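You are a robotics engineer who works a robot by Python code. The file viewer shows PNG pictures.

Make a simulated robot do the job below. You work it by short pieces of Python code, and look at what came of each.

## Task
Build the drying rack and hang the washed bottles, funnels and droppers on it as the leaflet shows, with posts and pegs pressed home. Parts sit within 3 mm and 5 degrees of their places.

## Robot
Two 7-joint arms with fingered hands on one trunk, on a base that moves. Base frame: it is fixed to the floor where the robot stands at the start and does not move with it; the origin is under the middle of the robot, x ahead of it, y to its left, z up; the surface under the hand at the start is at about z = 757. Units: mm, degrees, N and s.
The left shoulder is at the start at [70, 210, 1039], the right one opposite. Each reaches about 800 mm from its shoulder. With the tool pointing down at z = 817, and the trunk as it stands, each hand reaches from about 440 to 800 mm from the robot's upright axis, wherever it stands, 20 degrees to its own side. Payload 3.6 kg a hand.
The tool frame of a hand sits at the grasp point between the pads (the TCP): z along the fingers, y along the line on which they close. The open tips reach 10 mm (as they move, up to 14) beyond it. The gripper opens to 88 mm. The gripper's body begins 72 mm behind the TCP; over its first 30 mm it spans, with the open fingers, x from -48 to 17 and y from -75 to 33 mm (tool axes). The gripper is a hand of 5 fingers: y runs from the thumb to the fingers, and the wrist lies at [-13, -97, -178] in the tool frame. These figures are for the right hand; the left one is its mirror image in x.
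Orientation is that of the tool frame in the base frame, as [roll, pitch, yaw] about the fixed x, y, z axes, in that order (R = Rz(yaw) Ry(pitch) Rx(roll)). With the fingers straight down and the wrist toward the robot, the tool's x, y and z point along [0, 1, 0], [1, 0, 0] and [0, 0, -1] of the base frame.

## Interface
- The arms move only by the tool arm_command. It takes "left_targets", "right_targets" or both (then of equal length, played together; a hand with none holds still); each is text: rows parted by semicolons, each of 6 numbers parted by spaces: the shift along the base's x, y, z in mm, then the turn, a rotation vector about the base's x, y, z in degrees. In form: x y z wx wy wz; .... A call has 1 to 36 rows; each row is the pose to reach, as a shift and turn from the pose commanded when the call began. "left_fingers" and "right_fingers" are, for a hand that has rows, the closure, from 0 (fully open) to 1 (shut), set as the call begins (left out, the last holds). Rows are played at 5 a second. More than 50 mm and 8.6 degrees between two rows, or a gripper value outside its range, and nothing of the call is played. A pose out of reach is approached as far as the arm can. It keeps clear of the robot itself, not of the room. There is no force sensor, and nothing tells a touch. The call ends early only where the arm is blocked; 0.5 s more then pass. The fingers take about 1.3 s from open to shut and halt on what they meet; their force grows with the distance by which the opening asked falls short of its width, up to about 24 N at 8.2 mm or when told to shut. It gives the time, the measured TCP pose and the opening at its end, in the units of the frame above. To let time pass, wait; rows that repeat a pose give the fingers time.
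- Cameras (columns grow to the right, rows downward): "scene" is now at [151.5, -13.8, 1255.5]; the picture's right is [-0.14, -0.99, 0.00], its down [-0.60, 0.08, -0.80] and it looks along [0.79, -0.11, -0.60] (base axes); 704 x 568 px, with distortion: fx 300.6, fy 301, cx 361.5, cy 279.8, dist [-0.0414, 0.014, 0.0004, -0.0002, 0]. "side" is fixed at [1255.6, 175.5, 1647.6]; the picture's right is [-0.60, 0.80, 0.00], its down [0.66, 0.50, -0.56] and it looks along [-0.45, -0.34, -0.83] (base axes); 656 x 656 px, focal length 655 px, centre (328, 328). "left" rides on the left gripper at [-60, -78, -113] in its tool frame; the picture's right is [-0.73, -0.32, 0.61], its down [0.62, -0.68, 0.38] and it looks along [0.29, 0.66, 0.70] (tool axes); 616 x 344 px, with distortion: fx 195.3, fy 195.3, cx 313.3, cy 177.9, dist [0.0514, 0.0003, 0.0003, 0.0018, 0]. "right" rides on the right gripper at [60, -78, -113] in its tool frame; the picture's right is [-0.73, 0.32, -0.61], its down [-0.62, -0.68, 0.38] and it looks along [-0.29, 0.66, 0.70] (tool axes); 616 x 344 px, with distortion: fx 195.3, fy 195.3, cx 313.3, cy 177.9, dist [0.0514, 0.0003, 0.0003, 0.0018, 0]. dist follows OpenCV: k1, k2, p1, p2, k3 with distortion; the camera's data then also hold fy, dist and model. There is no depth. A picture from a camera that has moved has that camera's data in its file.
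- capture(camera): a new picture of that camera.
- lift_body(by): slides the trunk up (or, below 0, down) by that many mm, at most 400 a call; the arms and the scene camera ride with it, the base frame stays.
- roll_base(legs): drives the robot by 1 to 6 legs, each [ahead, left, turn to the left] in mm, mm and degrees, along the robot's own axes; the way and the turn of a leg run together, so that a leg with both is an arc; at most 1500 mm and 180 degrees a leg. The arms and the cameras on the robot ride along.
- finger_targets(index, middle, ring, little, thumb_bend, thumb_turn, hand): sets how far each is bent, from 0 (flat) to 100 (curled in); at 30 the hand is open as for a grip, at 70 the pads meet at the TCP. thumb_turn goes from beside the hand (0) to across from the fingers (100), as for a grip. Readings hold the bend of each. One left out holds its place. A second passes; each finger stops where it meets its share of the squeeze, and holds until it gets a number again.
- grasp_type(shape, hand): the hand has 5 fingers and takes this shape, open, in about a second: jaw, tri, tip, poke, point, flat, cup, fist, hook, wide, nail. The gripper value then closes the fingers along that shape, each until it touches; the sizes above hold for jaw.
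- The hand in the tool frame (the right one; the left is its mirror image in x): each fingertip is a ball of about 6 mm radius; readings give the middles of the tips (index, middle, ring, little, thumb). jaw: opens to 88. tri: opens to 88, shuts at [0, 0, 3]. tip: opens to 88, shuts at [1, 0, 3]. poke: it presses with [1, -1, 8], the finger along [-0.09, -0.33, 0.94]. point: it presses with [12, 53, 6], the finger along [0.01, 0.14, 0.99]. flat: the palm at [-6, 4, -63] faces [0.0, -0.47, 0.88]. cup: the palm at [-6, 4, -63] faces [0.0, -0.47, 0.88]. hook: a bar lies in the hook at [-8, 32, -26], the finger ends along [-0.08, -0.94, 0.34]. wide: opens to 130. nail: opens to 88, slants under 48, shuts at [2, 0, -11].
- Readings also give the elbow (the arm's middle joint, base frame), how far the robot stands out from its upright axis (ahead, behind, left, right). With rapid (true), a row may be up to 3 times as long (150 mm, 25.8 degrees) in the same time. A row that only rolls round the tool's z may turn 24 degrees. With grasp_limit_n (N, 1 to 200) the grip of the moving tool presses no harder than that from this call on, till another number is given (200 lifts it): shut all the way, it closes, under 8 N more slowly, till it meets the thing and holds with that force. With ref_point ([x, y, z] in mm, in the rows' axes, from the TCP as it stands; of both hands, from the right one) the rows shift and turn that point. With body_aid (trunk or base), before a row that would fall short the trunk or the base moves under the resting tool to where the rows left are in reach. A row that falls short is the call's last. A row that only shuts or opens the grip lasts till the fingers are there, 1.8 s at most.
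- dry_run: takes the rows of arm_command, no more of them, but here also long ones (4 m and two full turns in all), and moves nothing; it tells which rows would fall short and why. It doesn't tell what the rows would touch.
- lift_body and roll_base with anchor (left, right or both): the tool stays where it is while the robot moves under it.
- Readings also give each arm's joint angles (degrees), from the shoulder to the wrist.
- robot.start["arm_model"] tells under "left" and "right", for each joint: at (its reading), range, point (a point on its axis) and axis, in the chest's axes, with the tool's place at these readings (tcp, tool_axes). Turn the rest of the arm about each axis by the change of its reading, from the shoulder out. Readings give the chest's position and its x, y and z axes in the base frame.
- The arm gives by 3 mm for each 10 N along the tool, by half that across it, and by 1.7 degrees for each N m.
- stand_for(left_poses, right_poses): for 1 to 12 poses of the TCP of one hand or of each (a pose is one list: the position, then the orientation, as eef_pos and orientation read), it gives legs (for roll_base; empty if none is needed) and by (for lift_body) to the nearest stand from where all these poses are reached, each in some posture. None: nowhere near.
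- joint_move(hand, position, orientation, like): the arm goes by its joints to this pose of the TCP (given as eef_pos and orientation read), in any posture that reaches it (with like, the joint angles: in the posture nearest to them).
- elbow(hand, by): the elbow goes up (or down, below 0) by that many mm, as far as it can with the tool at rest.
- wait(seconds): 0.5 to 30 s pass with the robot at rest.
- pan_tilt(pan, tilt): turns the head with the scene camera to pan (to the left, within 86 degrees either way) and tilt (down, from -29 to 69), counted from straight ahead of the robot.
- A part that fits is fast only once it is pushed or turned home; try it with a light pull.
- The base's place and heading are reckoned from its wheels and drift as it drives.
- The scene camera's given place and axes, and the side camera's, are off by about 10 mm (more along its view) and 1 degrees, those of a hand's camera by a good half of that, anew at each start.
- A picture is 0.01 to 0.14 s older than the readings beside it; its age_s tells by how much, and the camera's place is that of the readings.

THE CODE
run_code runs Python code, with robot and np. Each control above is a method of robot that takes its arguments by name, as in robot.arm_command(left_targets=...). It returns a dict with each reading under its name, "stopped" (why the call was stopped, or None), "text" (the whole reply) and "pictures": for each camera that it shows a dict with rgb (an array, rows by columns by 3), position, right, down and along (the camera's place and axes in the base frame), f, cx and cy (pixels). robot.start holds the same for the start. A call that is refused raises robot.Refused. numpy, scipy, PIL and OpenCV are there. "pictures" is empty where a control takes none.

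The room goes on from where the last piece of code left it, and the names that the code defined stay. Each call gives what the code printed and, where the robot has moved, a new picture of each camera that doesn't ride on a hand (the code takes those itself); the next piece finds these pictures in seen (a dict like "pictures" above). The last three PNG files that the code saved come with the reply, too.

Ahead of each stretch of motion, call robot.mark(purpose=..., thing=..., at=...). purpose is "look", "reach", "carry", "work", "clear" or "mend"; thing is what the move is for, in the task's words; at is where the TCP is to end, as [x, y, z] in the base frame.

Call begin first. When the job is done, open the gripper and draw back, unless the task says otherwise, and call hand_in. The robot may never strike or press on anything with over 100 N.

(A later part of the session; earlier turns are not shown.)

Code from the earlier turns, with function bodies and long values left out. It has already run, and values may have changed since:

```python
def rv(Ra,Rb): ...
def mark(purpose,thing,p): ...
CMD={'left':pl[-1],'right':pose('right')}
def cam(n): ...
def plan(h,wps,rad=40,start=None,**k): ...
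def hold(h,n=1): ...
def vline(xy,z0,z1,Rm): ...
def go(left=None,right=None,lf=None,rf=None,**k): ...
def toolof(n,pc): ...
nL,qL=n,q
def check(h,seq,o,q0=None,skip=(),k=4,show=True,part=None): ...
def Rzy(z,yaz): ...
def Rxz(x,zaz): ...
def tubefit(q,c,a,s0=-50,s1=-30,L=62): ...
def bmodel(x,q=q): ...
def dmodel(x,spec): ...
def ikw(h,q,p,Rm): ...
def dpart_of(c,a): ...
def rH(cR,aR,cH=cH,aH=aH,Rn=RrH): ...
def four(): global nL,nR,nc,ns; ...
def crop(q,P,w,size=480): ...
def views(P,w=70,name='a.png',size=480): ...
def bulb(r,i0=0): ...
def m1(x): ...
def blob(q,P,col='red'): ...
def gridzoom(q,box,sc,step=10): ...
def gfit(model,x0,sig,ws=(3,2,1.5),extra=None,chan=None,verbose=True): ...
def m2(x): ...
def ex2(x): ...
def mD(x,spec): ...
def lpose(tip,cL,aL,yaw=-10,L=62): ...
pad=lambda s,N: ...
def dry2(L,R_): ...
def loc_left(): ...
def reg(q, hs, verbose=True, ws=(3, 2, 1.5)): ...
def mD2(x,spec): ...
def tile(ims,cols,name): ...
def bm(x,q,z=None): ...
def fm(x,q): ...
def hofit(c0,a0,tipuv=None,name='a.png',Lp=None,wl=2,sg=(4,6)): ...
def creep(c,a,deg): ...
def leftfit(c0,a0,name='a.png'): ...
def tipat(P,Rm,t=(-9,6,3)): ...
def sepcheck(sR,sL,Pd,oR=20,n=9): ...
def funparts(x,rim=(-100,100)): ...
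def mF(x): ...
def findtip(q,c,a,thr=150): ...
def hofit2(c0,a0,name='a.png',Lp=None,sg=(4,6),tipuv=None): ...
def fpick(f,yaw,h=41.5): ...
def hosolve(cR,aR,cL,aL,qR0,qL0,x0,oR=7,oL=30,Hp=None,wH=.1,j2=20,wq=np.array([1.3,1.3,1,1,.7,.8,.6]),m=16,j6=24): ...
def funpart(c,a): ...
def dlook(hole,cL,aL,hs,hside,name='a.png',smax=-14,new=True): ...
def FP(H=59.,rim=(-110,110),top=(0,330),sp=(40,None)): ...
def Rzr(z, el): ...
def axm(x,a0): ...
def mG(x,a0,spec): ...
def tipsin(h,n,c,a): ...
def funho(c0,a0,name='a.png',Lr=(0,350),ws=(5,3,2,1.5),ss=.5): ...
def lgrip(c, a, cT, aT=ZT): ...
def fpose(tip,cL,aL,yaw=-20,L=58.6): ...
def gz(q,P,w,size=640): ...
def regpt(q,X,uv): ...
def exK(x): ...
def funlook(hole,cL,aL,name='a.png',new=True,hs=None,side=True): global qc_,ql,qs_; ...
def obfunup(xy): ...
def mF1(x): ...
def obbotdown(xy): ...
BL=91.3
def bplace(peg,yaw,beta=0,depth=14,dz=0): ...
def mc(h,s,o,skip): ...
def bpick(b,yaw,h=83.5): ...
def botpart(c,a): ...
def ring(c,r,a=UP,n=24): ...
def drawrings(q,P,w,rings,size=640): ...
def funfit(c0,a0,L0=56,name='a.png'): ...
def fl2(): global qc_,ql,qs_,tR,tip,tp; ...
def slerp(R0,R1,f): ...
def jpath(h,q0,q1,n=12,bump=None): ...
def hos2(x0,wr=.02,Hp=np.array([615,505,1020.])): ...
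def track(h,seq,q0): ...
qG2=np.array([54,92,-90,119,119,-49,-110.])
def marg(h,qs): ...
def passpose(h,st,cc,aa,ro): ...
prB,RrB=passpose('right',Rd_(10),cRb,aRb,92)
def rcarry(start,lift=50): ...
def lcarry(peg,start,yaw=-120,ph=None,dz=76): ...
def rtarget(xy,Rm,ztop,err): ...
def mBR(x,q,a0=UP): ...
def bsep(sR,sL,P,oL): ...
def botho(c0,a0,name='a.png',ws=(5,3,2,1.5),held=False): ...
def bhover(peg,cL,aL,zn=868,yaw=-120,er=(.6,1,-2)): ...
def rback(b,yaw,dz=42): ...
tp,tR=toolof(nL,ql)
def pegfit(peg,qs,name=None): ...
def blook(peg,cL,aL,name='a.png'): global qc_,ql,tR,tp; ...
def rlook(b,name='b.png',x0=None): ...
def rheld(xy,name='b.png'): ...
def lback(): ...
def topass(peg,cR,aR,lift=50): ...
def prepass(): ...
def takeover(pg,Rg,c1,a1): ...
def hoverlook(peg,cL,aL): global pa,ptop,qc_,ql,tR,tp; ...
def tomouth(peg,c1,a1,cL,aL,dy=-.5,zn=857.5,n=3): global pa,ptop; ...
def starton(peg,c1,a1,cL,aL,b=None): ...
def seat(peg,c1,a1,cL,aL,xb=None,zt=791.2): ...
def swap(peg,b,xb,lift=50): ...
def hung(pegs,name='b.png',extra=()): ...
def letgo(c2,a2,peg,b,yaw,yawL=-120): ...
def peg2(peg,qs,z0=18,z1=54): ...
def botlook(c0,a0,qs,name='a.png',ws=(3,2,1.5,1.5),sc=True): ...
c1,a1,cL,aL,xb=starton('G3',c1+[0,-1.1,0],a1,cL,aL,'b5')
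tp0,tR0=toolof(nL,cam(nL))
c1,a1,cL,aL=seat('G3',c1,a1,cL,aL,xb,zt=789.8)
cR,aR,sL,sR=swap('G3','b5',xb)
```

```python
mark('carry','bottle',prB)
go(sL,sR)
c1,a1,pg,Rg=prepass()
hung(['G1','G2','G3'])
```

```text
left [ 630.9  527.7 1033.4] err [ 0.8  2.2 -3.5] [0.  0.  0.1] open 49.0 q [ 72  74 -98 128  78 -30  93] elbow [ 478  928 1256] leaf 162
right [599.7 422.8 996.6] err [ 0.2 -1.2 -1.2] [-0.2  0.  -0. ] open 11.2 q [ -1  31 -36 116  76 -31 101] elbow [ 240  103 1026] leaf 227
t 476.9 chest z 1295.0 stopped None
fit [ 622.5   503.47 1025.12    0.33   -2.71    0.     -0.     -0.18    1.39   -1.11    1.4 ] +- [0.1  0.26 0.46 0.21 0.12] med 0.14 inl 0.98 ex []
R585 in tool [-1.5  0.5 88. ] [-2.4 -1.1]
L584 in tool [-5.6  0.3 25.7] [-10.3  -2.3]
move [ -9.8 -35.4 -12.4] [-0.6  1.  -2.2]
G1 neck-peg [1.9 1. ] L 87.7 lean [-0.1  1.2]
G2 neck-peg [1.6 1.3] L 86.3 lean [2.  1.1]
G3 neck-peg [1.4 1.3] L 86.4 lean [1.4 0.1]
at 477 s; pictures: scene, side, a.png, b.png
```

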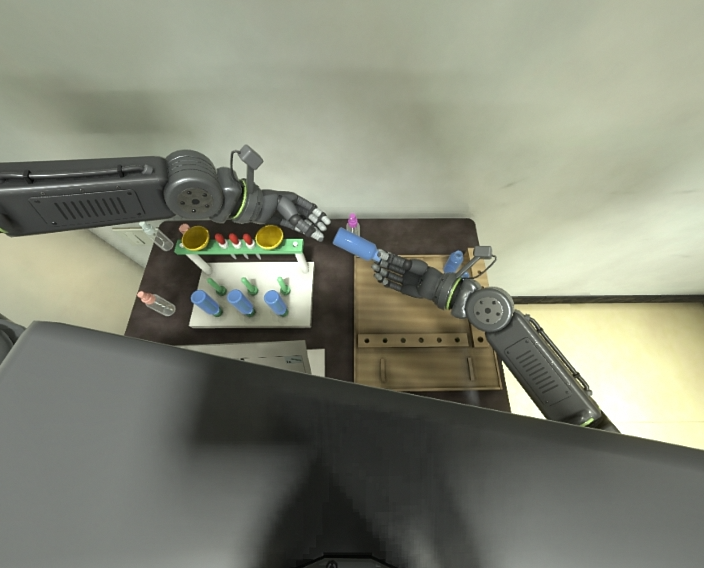

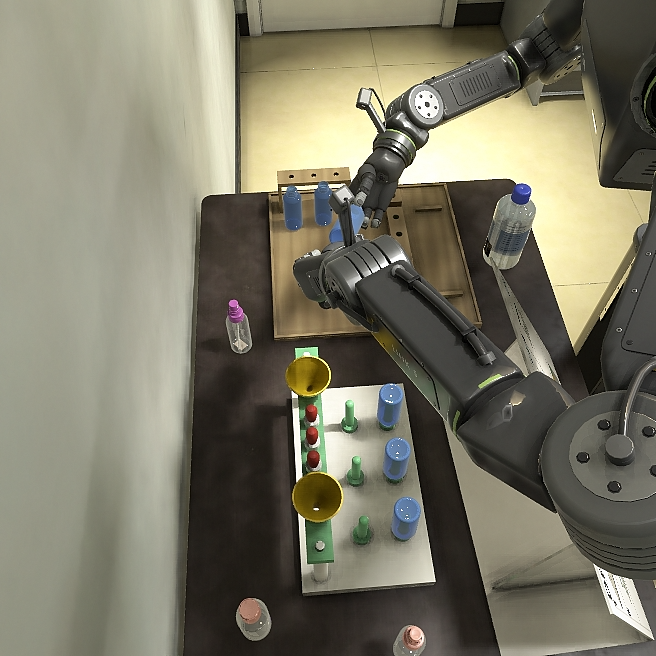

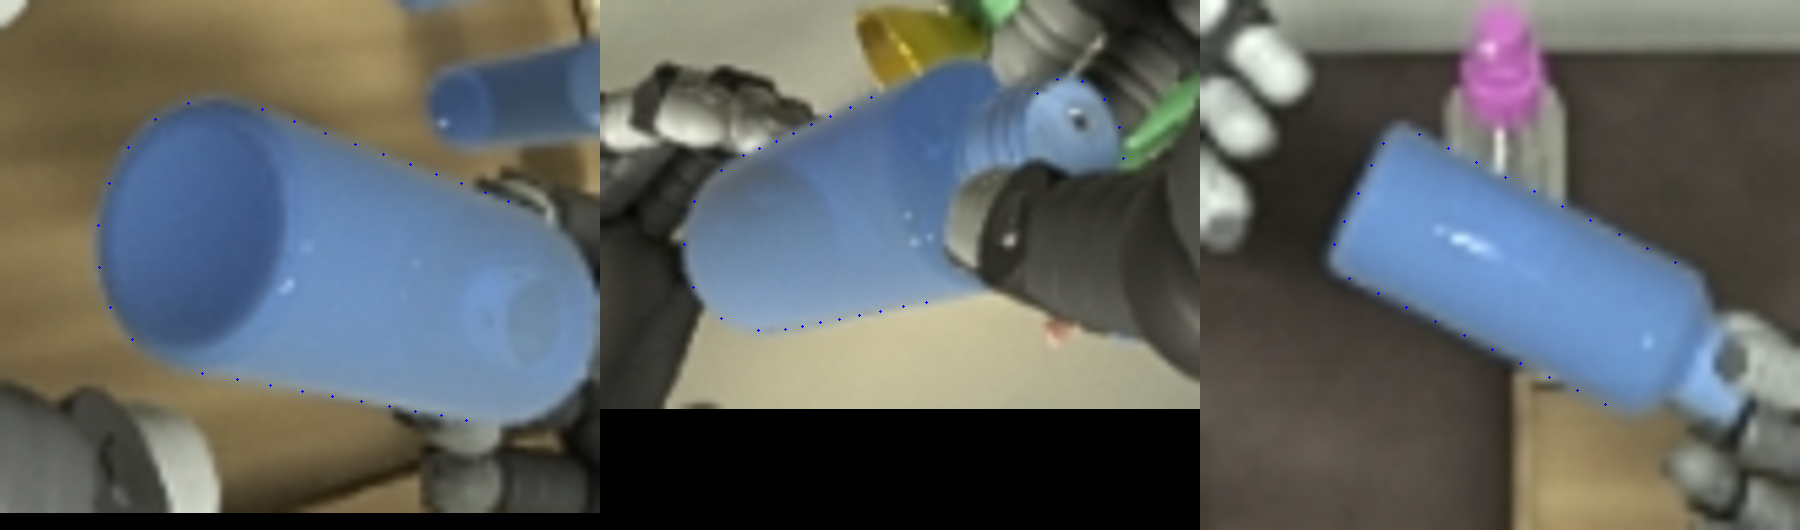

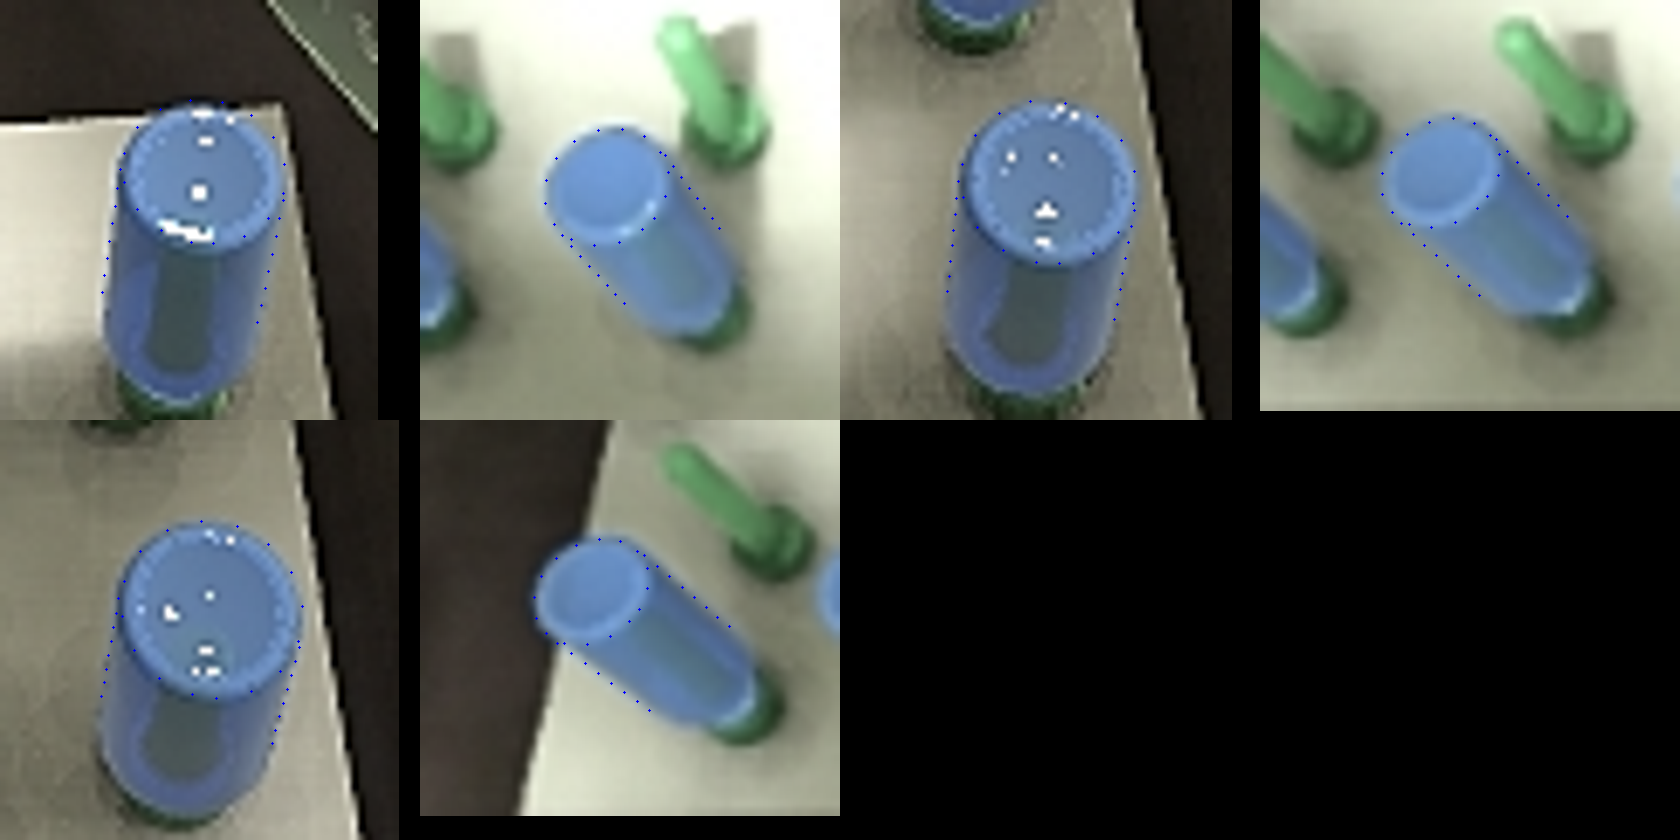

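```python
for peg in ('H1','H2','H3'):
  for t in (7.5,11):
    for yaw in (-112,-120,-128):
        a_=np.array([-np.sin(np.radians(t)),.01,np.cos(np.radians(t))]);c_=np.array([4.5,-2,-12.5])
        p_,R_=bhover(peg,c_,a_,zn=866,yaw=yaw,er=(-1,0,0));q0=track('left',[(p_,R_)]*3,qG2)[0][-1]
        print(peg,t,yaw,end=' ');check('left',vline(p_,p_[2]+10,p_[2]-78,R_),48,q0=q0,k=4,skip=(peg,))
```

```text
H1 7.5 -112 left n 8 fails [] step 2 F1:3 rail:17 bG1:19 P1:24 | q [ 50  69 -90 105 108 -41 -90] J6 -49.0 -41.0 elbow [ 476.  917. 1209.]
H1 7.5 -120 left n 8 fails [] step 2 F1:5 bG1:14 D1:20 rail:21 | q [ 51  68 -89 103 109 -47 -98] J6 -55.0 -47.0 elbow [ 483.  912. 1204.]
H1 7.5 -128 left n 8 fails [] step 2 F1:6 bG1:7 rail:17 D1:17 | q [  50   66  -88  100  110  -53 -104] J6 -61.0 -53.0 elbow [ 489.  905. 1199.]
H1 11 -112 left n 8 fails [] step 2 F1:7 rail:17 bG1:18 P1:24 | q [ 50  71 -91 107 107 -37 -93] J6 -45.0 -37.0 elbow [ 471.  921. 1211.]
H1 11 -120 left n 8 fails [] step 2 F1:8 bG1:13 rail:20 D1:23 | q [  50   69  -90  104  110  -43 -101] J6 -51.0 -43.0 elbow [ 477.  916. 1207.]
H1 11 -128 left n 8 fails [] step 2 bG1:7 F1:9 rail:16 D1:19 | q [  50   67  -88  102  111  -50 -107] J6 -57.0 -50.0 elbow [ 484.  910. 1202.]
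H2 7.5 -112 left n 8 fails [] step 2 F1:14 rail:17 D2:18 bG2:19 | q [  50   77  -91   99  121  -45 -109] J6 -53.0 -45.0 elbow [ 449.  938. 1232.]
H2 7.5 -120 left n 8 fails [] step 2 bG2:14 D2:17 F1:20 rail:21 | q [  50   75  -90   97  120  -51 -114] J6 -59.0 -51.0 elbow [ 456.  934. 1227.]
H2 7.5 -128 left n 8 fails [] step 2 bG2:7 rail:17 D2:17 D3:20 | q [  51   73  -90   95  118  -57 -119] J6 -65.0 -57.0 elbow [ 464.  928. 1222.]
H2 11 -112 left n 8 fails [] step 2 F1:15 rail:17 bG2:17 D2:23 | q [  49   78  -92  101  123  -41 -113] J6 -50.0 -41.0 elbow [ 444.  941. 1235.]
H2 11 -120 left n 8 fails [] step 2 bG2:13 rail:20 F1:21 D2:22 | q [  50   77  -91   98  122  -48 -119] J6 -56.0 -48.0 elbow [ 451.  937. 1230.]
H2 11 -128 left n 8 fails [] step 2 bG2:7 rail:16 F2:21 D2:21 | q [  50   75  -90   96  121  -54 -123] J6 -62.0 -54.0 elbow [ 459.  932. 1225.]
H3 7.5 -112 left n 8 fails [] step 2 F2:2 rail:16 bG3:19 D3:24 | q [  50   82  -93   90  132  -52 -126] J6 -60.0 -52.0 elbow [ 432.  948. 1246.]
H3 7.5 -120 left n 8 fails [] step 2 F2:4 bG3:14 rail:20 bG2:27 | q [  50   80  -92   88  129  -58 -130] J6 -66.0 -58.0 elbow [ 440.  944. 1241.]
H3 7.5 -128 left n 8 fails [] step 2 F2:5 bG3:7 rail:16 G3:24 | q [  51   78  -91   86  126  -63 -134] J6 -71.0 -63.0 elbow [ 447.  940. 1236.]
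H3 11 -112 left n 8 fails [] step 2 F2:6 rail:17 bG3:18 D3:24 | q [  49   83  -94   91  135  -49 -131] J6 -57.0 -49.0 elbow [ 427.  951. 1250.]
H3 11 -120 left n 8 fails [] step 2 F2:7 bG3:13 rail:20 bG2:27 | q [  50   81  -93   88  132  -55 -135] J6 -63.0 -55.0 elbow [ 435.  947. 1244.]
H3 11 -128 left n 8 fails [] step 2 bG3:7 F2:8 rail:16 G3:24 | q [  50   79  -92   86  129  -60 -138] J6 -69.0 -60.0 elbow [ 443.  943. 1239.]
at 477 s; pictures: none, as the robot has not moved
```

```python
aLb=np.array([-np.sin(np.radians(14)),0,np.cos(np.radians(14))]);cLb=np.array([4.2,-.8,-12.])
pg,Rg=lgrip(c1,a1,cLb,aLb);print(pg-CMD['left'][0],rv(CMD['left'][1],Rg))
check('left',plan('left',[(pg,Rg)]),48,k=2)
c2,a2=takeover(pg,Rg,c1,a1)
```

```text
[ -9.7 -35.8 -12.2] [ 1.8  0.7 -3.9]
left n 4 fails [] step 3 F1:71 P1:84 | q [ 72  66 -98 127  73 -33  99] J6 -33.0 -31.0 elbow [ 513.  902. 1245.]
left [ 621.3  491.2 1022.2] err [ 1.   1.5 -2.5] [-0.   0.  -0.1] open 49.0 q [ 71  66 -98 127  73 -33  98] elbow [ 512  901 1247] leaf 159
t 478.2 chest z 1295.0 stopped None
base in left [  6.3  -2.1 -11.3]
[17.8 14.5  5.9 -7.  15. ] [32.6 31.5 38.2 44.7 29.2]
left [ 621.4  491.3 1022.1] err [ 1.   1.6 -2.6] [-0.1  0.1  0.1] open 24.9 q [ 71  66 -98 127  73 -33  98] elbow [ 512  901 1247] leaf 159
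t 479.6 chest z 1295.0 stopped None
[[-5.0, 14.3, 2.9], [10.5, 18.3, 4.6], [23.4, 10.8, 0.9], [36.4, 11.6, -10.4], [-0.2, -21.7, 2.3]] (array([ 7.6, -2.3]), np.float64(20.853169822353262))
fit [ 619.3   504.59 1022.86   -2.11    3.54    0.      0.     -1.27   -0.07   -0.95   -0.39] +- [0.12 0.24 0.49 0.22 0.14] med 0.18 inl 0.93 ex []
R593 in tool [-5.4  1.1 87.4] [ 1.7 -1.2]
L592 in tool [ 9.6 -3.5 -9.5] [-17.7   1.9]
left h [16.9 13.9  6.2 -8.5 13.7] r [20.  22.  21.6 29.6 19.5]
at 480 s; pictures: scene, side, a.png
```

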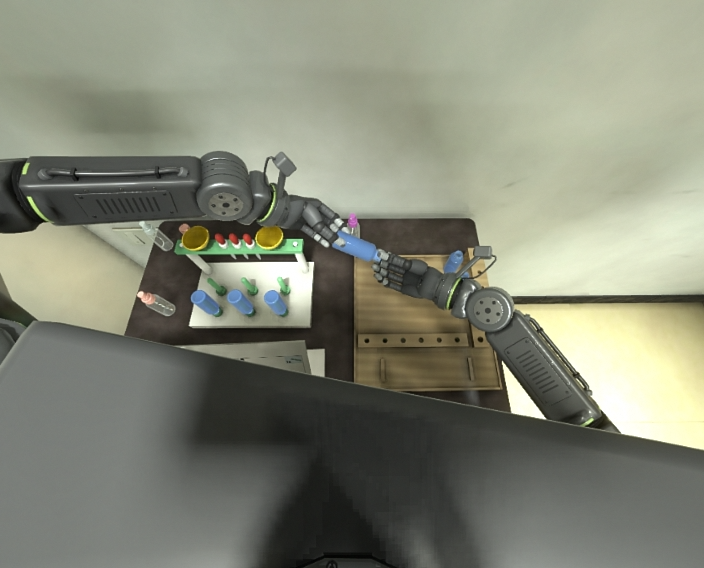

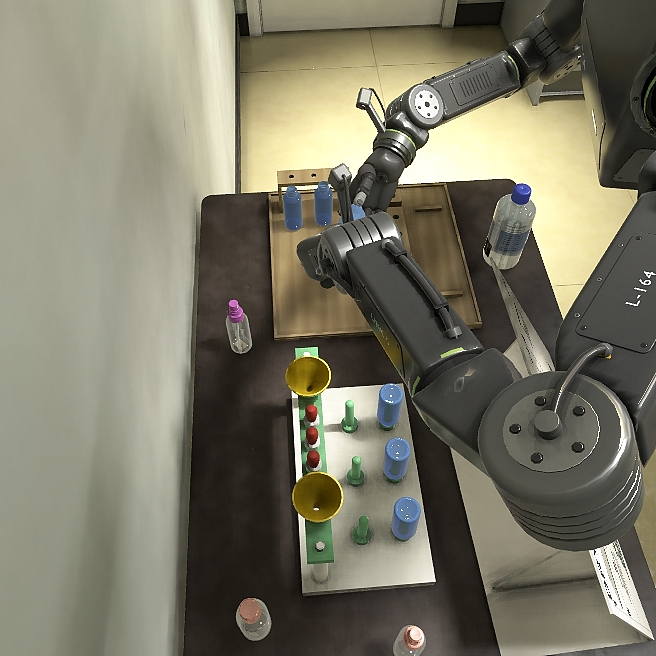

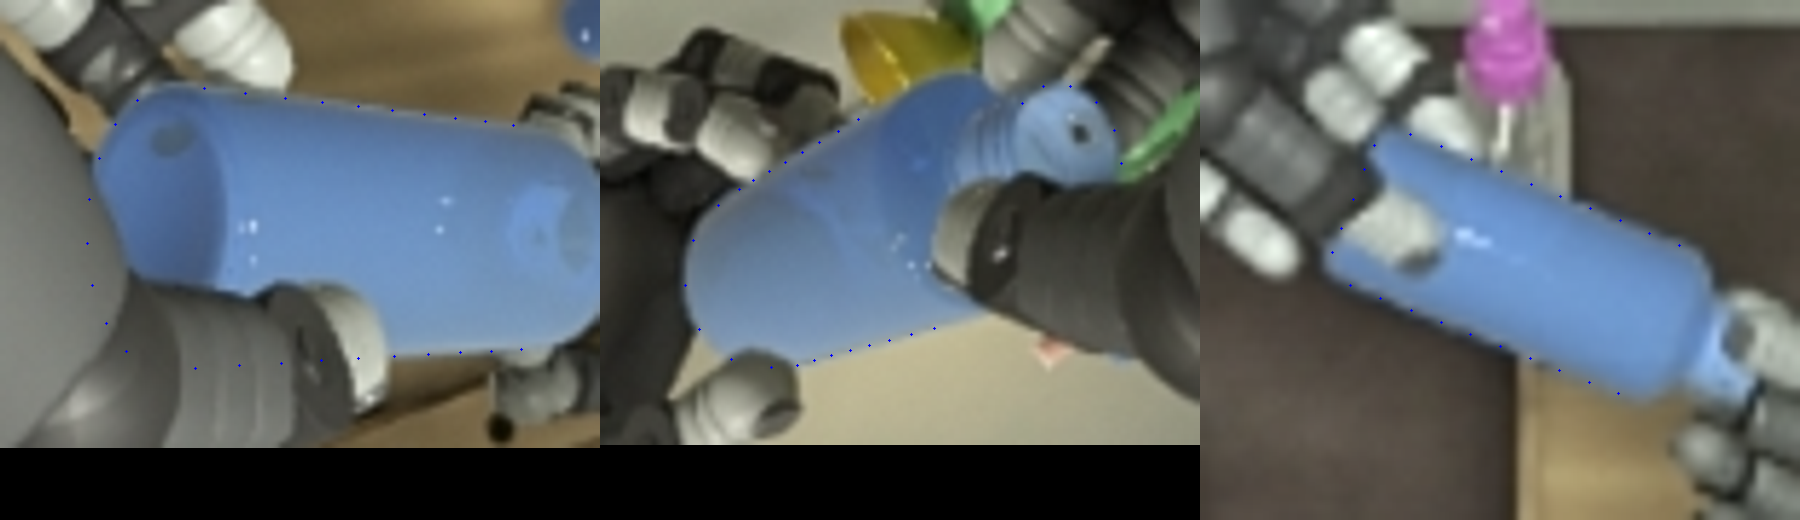

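```python
cL,aL,ph,sL,sR=letgo(c2,a2,'H1','b3',18);dry2(sL,sR)
q=check('left',sL,24,k=1,show=False);check('left',vline(ph[0],ph[0][2],ph[0][2]-78,ph[1]),46,q0=q,k=5,skip=('H1',))
```

```text
right [599.7 422.6 996.6] err [ 0.2 -1.4 -1.2] [-0.3 -0.   0.1] open 33.1 q [ -1  31 -37 116  76 -31 101] elbow [ 240  103 1026] leaf 227
t 481.1 chest z 1295.0 stopped None
fit [ 619.73  504.68 1022.83    1.18   -0.3    -0.      0.     -1.1    -0.04   -1.35   -0.56] +- [0.11 0.23 0.5  0.24 0.14] med 0.14 inl 0.94 ex []
R597 in tool [-5.2  1.3 87.6] [ 0.9 -0.3]
L596 in tool [ 9.5 -3.1 -9.8] [-16.6   2.3]
22.7 [[-5.0, 14.3, 2.9], [10.5, 18.3, 4.6], [23.1, 10.9, 0.9], [36.6, 12.2, -11.0], [-0.6, -20.4, 3.1]]
left n 25 fails [] step 11 part-H1:7 part-F1:8 F1:18 part-rail:22 | q [ 63  78 -94 118 107 -46 -92] J6 -49.0 -33.0 elbow [ 456.  937. 1252.]
right n 23 fails [] step 6 b3:30 b2:33 stand:47 arm-water:112 | q [ 34  45 -59 103  36 -51  26] J6 -61.0 -31.0 elbow [ 352.   28. 1110.]
6/64 25/93 45/113 58/123 74/132 91/143 
DRY: every row is in reach
left n 8 fails [] step 2 bG1:10 F1:16 rail:23 G1:27 D1:32 | q [  55   71  -97  107  108  -38 -100] J6 -46.0 -38.0 elbow [ 476.  919. 1220.]
at 481 s; pictures: scene, side, a.png
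```

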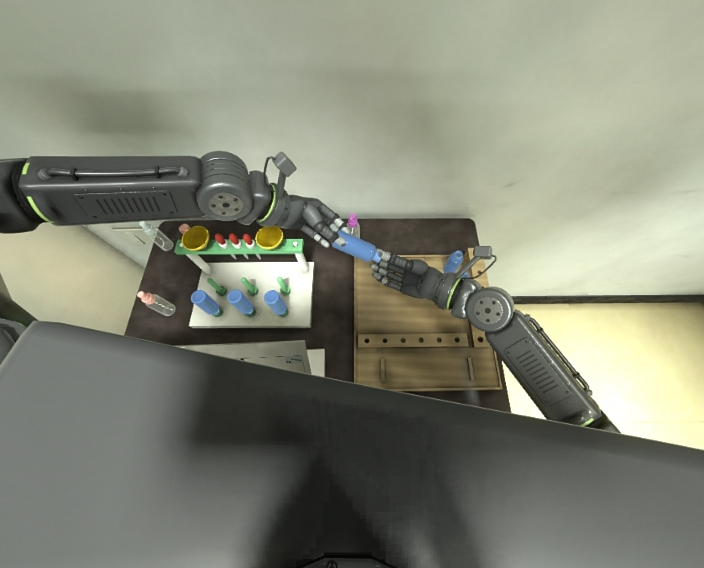

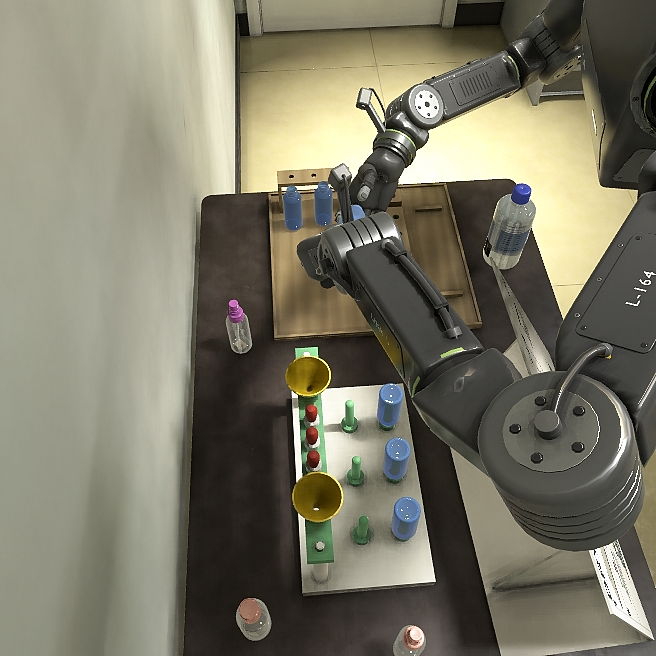

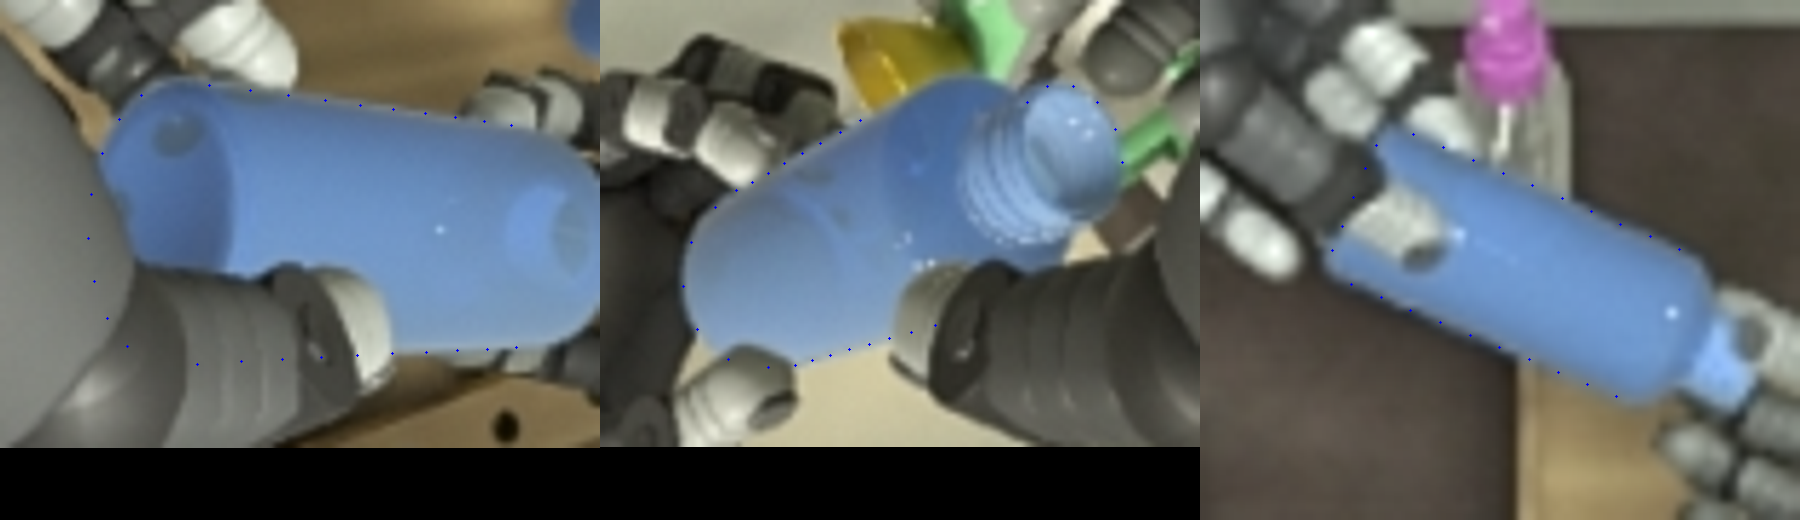

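```python
ph=bhover('H1',cL,aL,zn=866,yaw=-118,er=(1,1.5,-2))
sL=hold('left',1)+lcarry('H1',CMD['left'],ph=ph);check('left',sL,24,k=4,part=botpart(cL,aL))
mark('carry','bottle',ph[0])
go(sL,sR)
c1,a1,cL,aL=hoverlook('H1',cL,aL)
```

```text
left n 25 fails [] step 11 part-H1:7 part-F1:11 F1:21 part-bG1:23 | q [ 63  79 -95 119 106 -44 -89] J6 -47.0 -33.0 elbow [ 454.  939. 1254.]
left [611.1 645.3 944.5] err [ 1.3  0.2 -2.6] [-0.   0.2  0.1] open 22.0 q [ 59  79 -91 119 105 -44 -89] elbow [ 451  943 1254] leaf 143
right [681.3 230.9 891.7] err [ 0.4 -0.4 -0.5] [ 0.1 -0.1  0.2] open 33.1 q [ 33  45 -58 103  36 -51  26] elbow [ 348   27 1109] leaf 321
t 486.6 chest z 1297.0 stopped None
[[-5.0, 14.3, 2.9], [9.0, 17.9, 4.2], [23.1, 9.7, 0.3], [36.6, 12.2, -11.0], [-0.5, -21.3, 1.9]] (array([ 6.7, -2.3]), np.float64(20.328393908169552))
fit [617.55 647.35  63.7    2.42  -2.15] +- [0.2  0.22 0.01 0.34 0.41] med 0.19 inl 0.79 ex []
H1 base [617.6 647.4] top [620.  645.  852.2] lean [ 2.3 -2.3]
fit [615.51 646.83 955.43  -1.86  -0.01] +- [0.13 0.37 0.34 0.14 0.27] med 0.21 inl 0.84 ex [ 0.8 -0.8  0. ]
in left [  8.3  -3.2 -10.4] [-12.1   1.8] axis [  1.7  -0.2 -57.3]
neck [618.2 646.5 864.2] neck-top [-1.8  1.6 12. ] camread [-1.7  1.8 -1.3]
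at 487 s; pictures: scene, side, b.png, a.png
```

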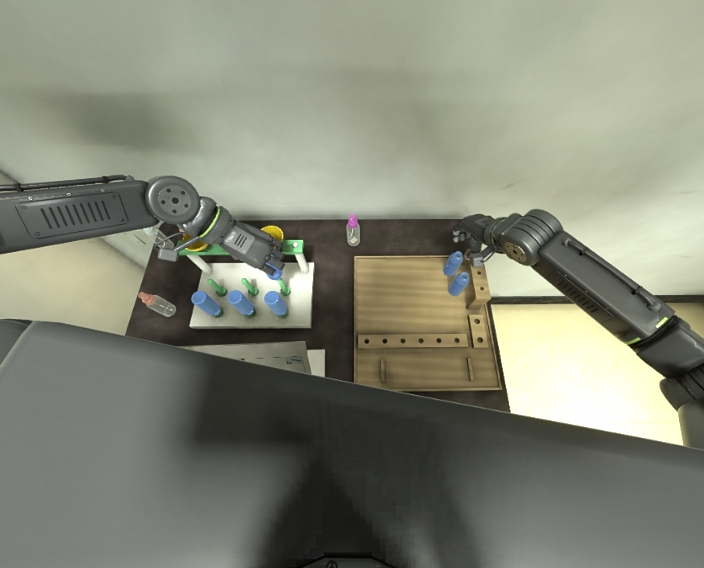

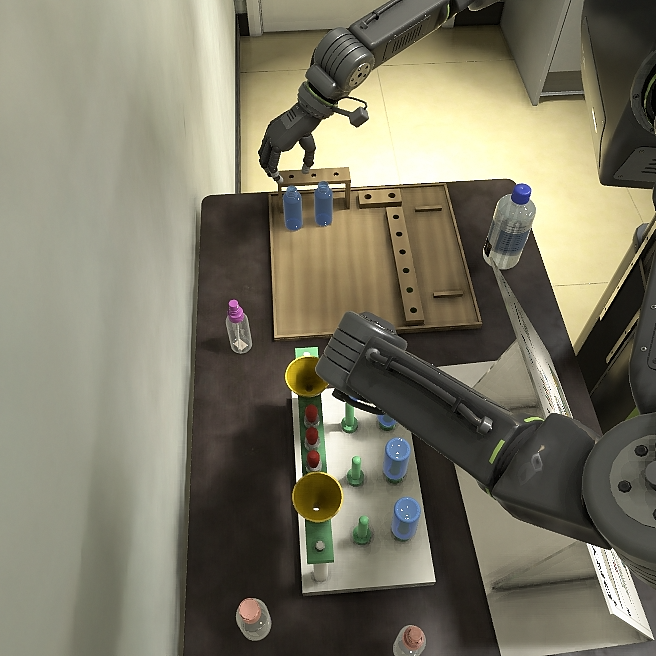

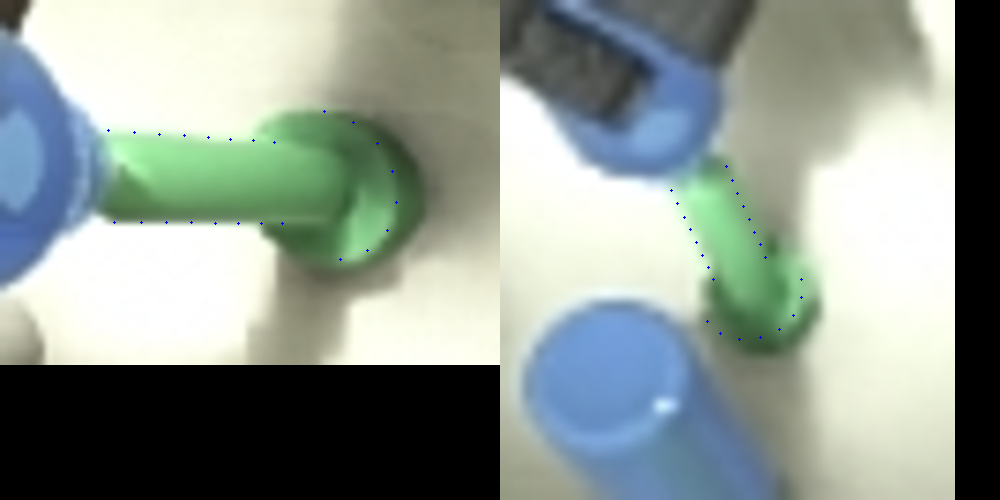

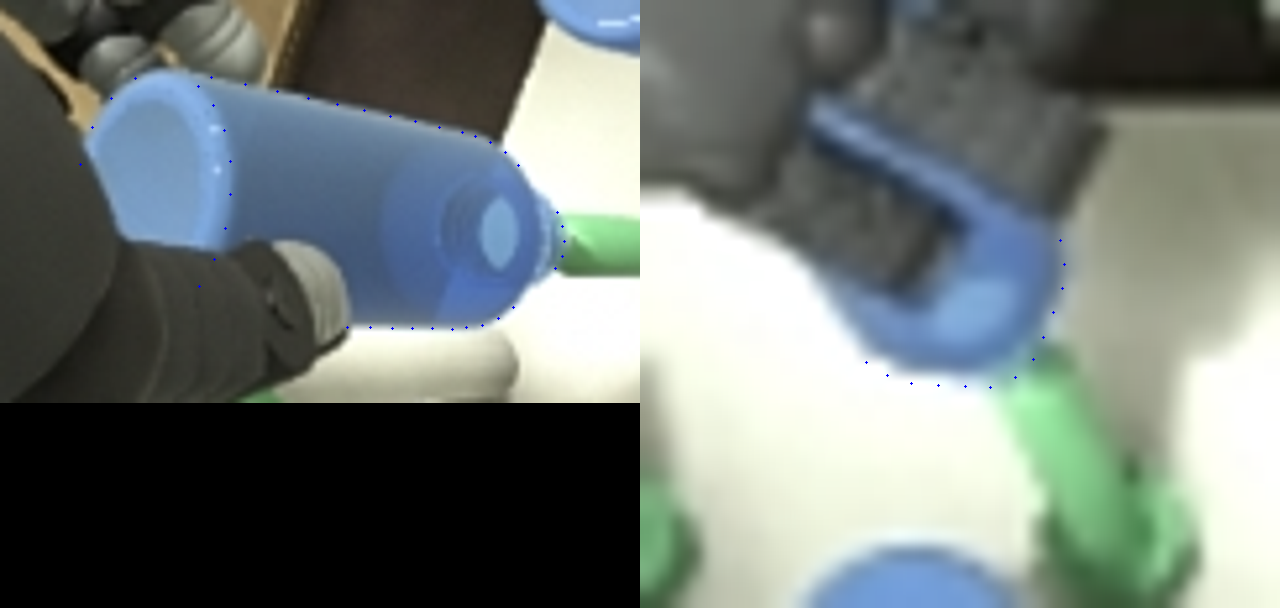

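```python
c1,a1,cL,aL=tomouth('H1',c1,a1,cL,aL,dy=-.6)
check('left',vline(CMD['left'][0],CMD['left'][0][2],CMD['left'][0][2]-70,CMD['left'][1]),44,k=4,skip=('H1',))
```

```text
[ 3.7 -1.2 -6.5]
left [613.8 644.5 938.6] err [ 0.3  0.6 -2.1] [-0.4  0.1  0.1] open 22.0 q [ 59  77 -90 117 106 -46 -90] elbow [ 456  940 1248] leaf 143
t 487.6 chest z 1297.0 stopped None
fit [619.8  644.77 950.23   0.03   0.03] +- [0.13 0.37 0.34 0.14 0.27] med 0.17 inl 0.91 ex [ 0.8 -0.8  0. ]
in left [  8.3  -3.2 -10.4] [-12.1   1.8] axis [  0.   -0.  -57.3]
neck [619.9 644.7 858.9] neck-top [-0.1 -0.3  6.7] camread [-0.6  0.5 -0.4]
fit [617.77 647.33  63.7    2.19  -1.78] +- [0.21 0.22 0.01 0.35 0.43] med 0.18 inl 0.77 ex []
H1 base [617.8 647.3] top [620.  645.4 852.2] lean [ 2.1 -1.9]
top-neck [ 0.1  0.7 -6.7]
left n 8 fails [] step 2 F1:15 bG1:15 rail:23 P1:30 | q [ 52  70 -93 107 107 -39 -96] J6 -46.0 -39.0 elbow [ 477.  919. 1216.]
at 488 s; pictures: scene, side, a.png
```

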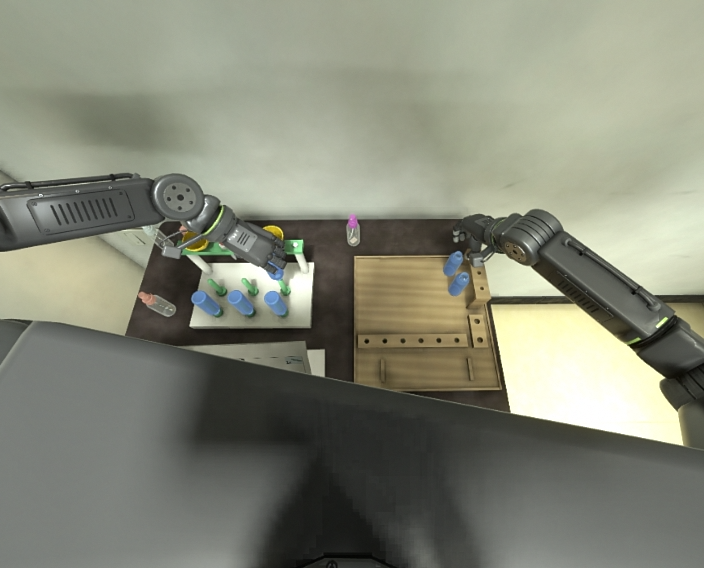

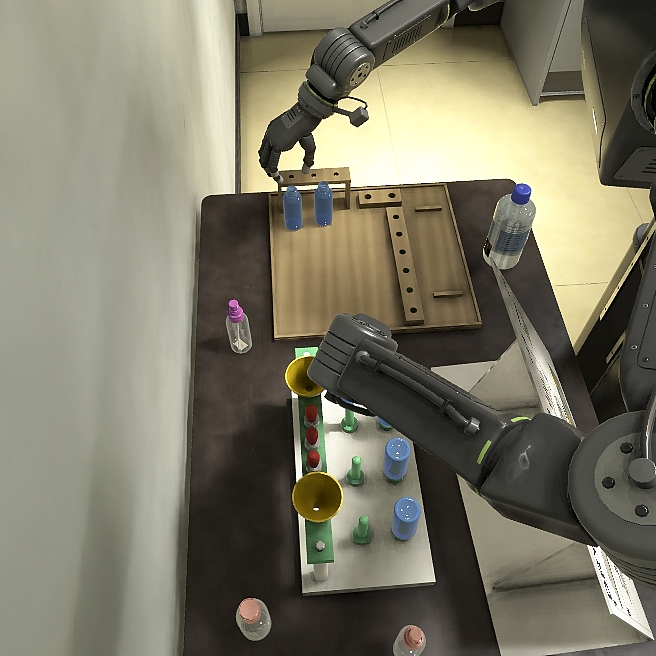

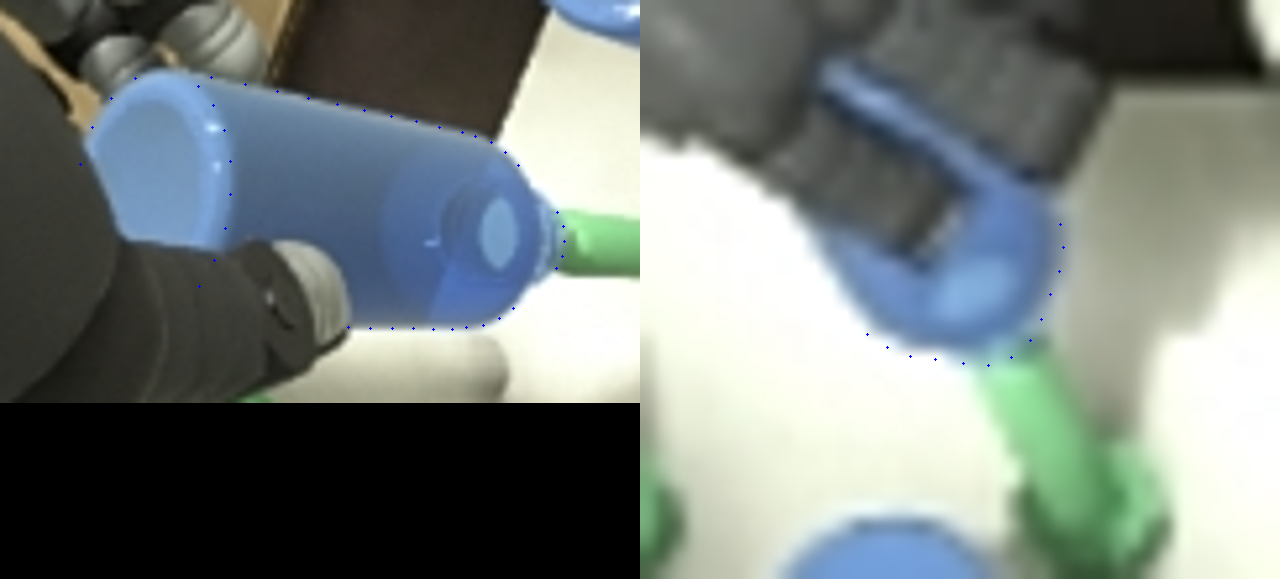

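```python
cK,aK=cL.copy(),aL.copy()
c1,a1,cL,aL,xb=starton('H1',c1+[0,-1.0,0],a1,cL,aL,'b3')
```

```text
fit [681.94 229.6   94.45   8.27] +- [0.28 0.12 0.45 0.04] med 0.19 inl 0.84 ex []
[  0.3   0.1 -40.7]
right n 4 fails [] step 3 b2:8 stand:19 arm-b2:114 | q [ 31  42 -60  96  33 -46  24] J6 -51.0 -46.0 elbow [ 349.   42. 1095.]
left [614.1 647.7 916.9] err [ 0.9  2.2 -1.8] [-0.2  0.2  0.1] open 22.0 q [ 59  76 -95 114 108 -43 -93] elbow [ 466  931 1244] leaf 134
right [680.7 230.5 853.5] err [-0.6 -0.9  2. ] [ 0.1 -0.1  0.2] open 33.1 q [ 31  42 -59  97  34 -46  24] elbow [ 345   39 1096] leaf 320
t 488.8 chest z 1297.0 stopped None
fit [619.93 647.94 928.9   -0.34  -0.47] +- [0.13 0.37 0.34 0.14 0.27] med 0.14 inl 0.95 ex [ 0.8 -0.9  0. ]
in left [  8.2  -3.3 -10.6] [-11.6   2.1] axis [  0.2  -0.6 -57.3]
neck [620.2 647.  837.6] neck-top [  0.3   1.7 -14.6] camread [-0.7  0.3 -0.2]
fit [681.27 228.6   93.45   8.3 ] +- [0.32 0.12 0.37 0.04] med 0.20 inl 0.84 ex []
right h [84.2 84.5 88.4 97.3 84.8] r [24.4 24.1 31.3 41.7 25.3]
neck in right [-2.   0.7 -5.7]
at 489 s; pictures: scene, side, a.png, b.png
```

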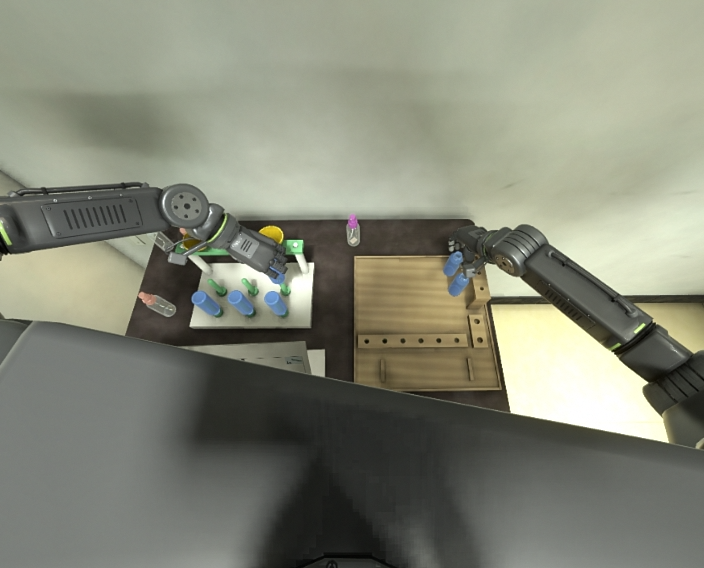

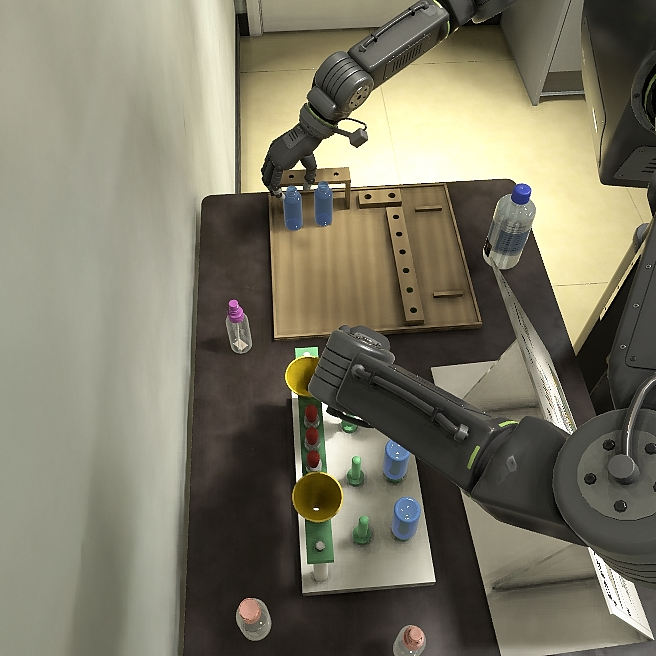

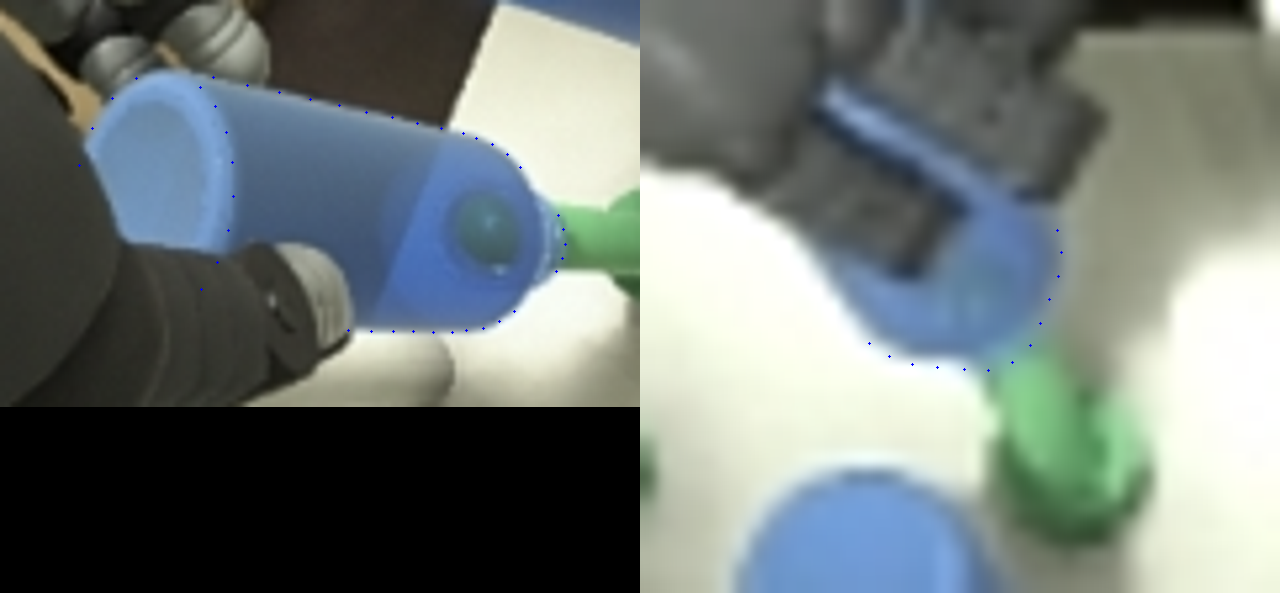

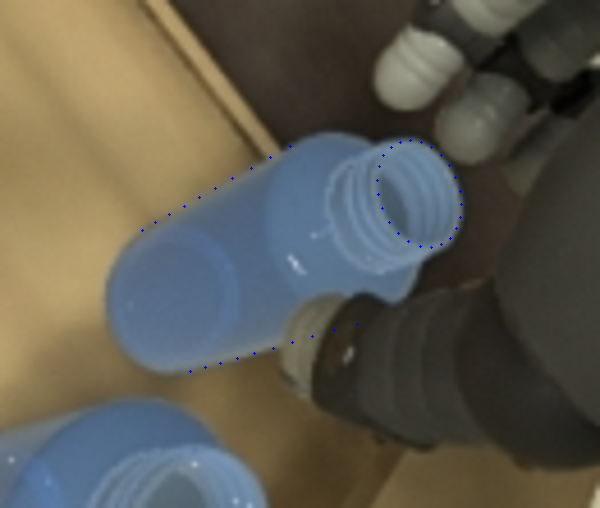

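```python
c1,a1,cL,aL=seat('H1',c1+[0,-.8,0],a1,cL,aL,xb,zt=789)
```

```text
[ -2.5   1.1 -48.6]
right corr [ 0.2 -0.   0.9]
left n 5 fails [] step 2 bG1:8 F1:16 rail:21 | q [ 55  71 -97 107 108 -38 -98] J6 -42.0 -38.0 elbow [ 477.  920. 1221.]
left [611.5 648.3 867. ] err [ 0.8  1.6 -3.1] [-0.4  0.2 -0. ] open 21.4 q [ 54  71 -96 107 108 -38 -98] elbow [ 475  920 1218] leaf 111
right [681.2 231.  850.3] err [ 0.  -0.6 -0.3] [ 0.1 -0.1  0.2] open 33.1 q [ 30  42 -59  97  33 -46  24] elbow [ 345   39 1096] leaf 318
t 490.1 chest z 1297.0 stopped None
fit [616.9  646.04 878.39  -0.55   0.56] +- [0.14 0.42 0.4  0.15 0.3 ] med 0.24 inl 0.77 ex [0.9 0.5 0. ]
in left [ 9.2 -1.8 -8.7] [-11.4   1.4] axis [  1.   -0.1 -57.3]
neck [618.4 645.9 787.1] neck-top [ -1.5   0.6 -65.1] camread [-1.5 -0.2  0.9]
at 490 s; pictures: scene, side, a.png
```

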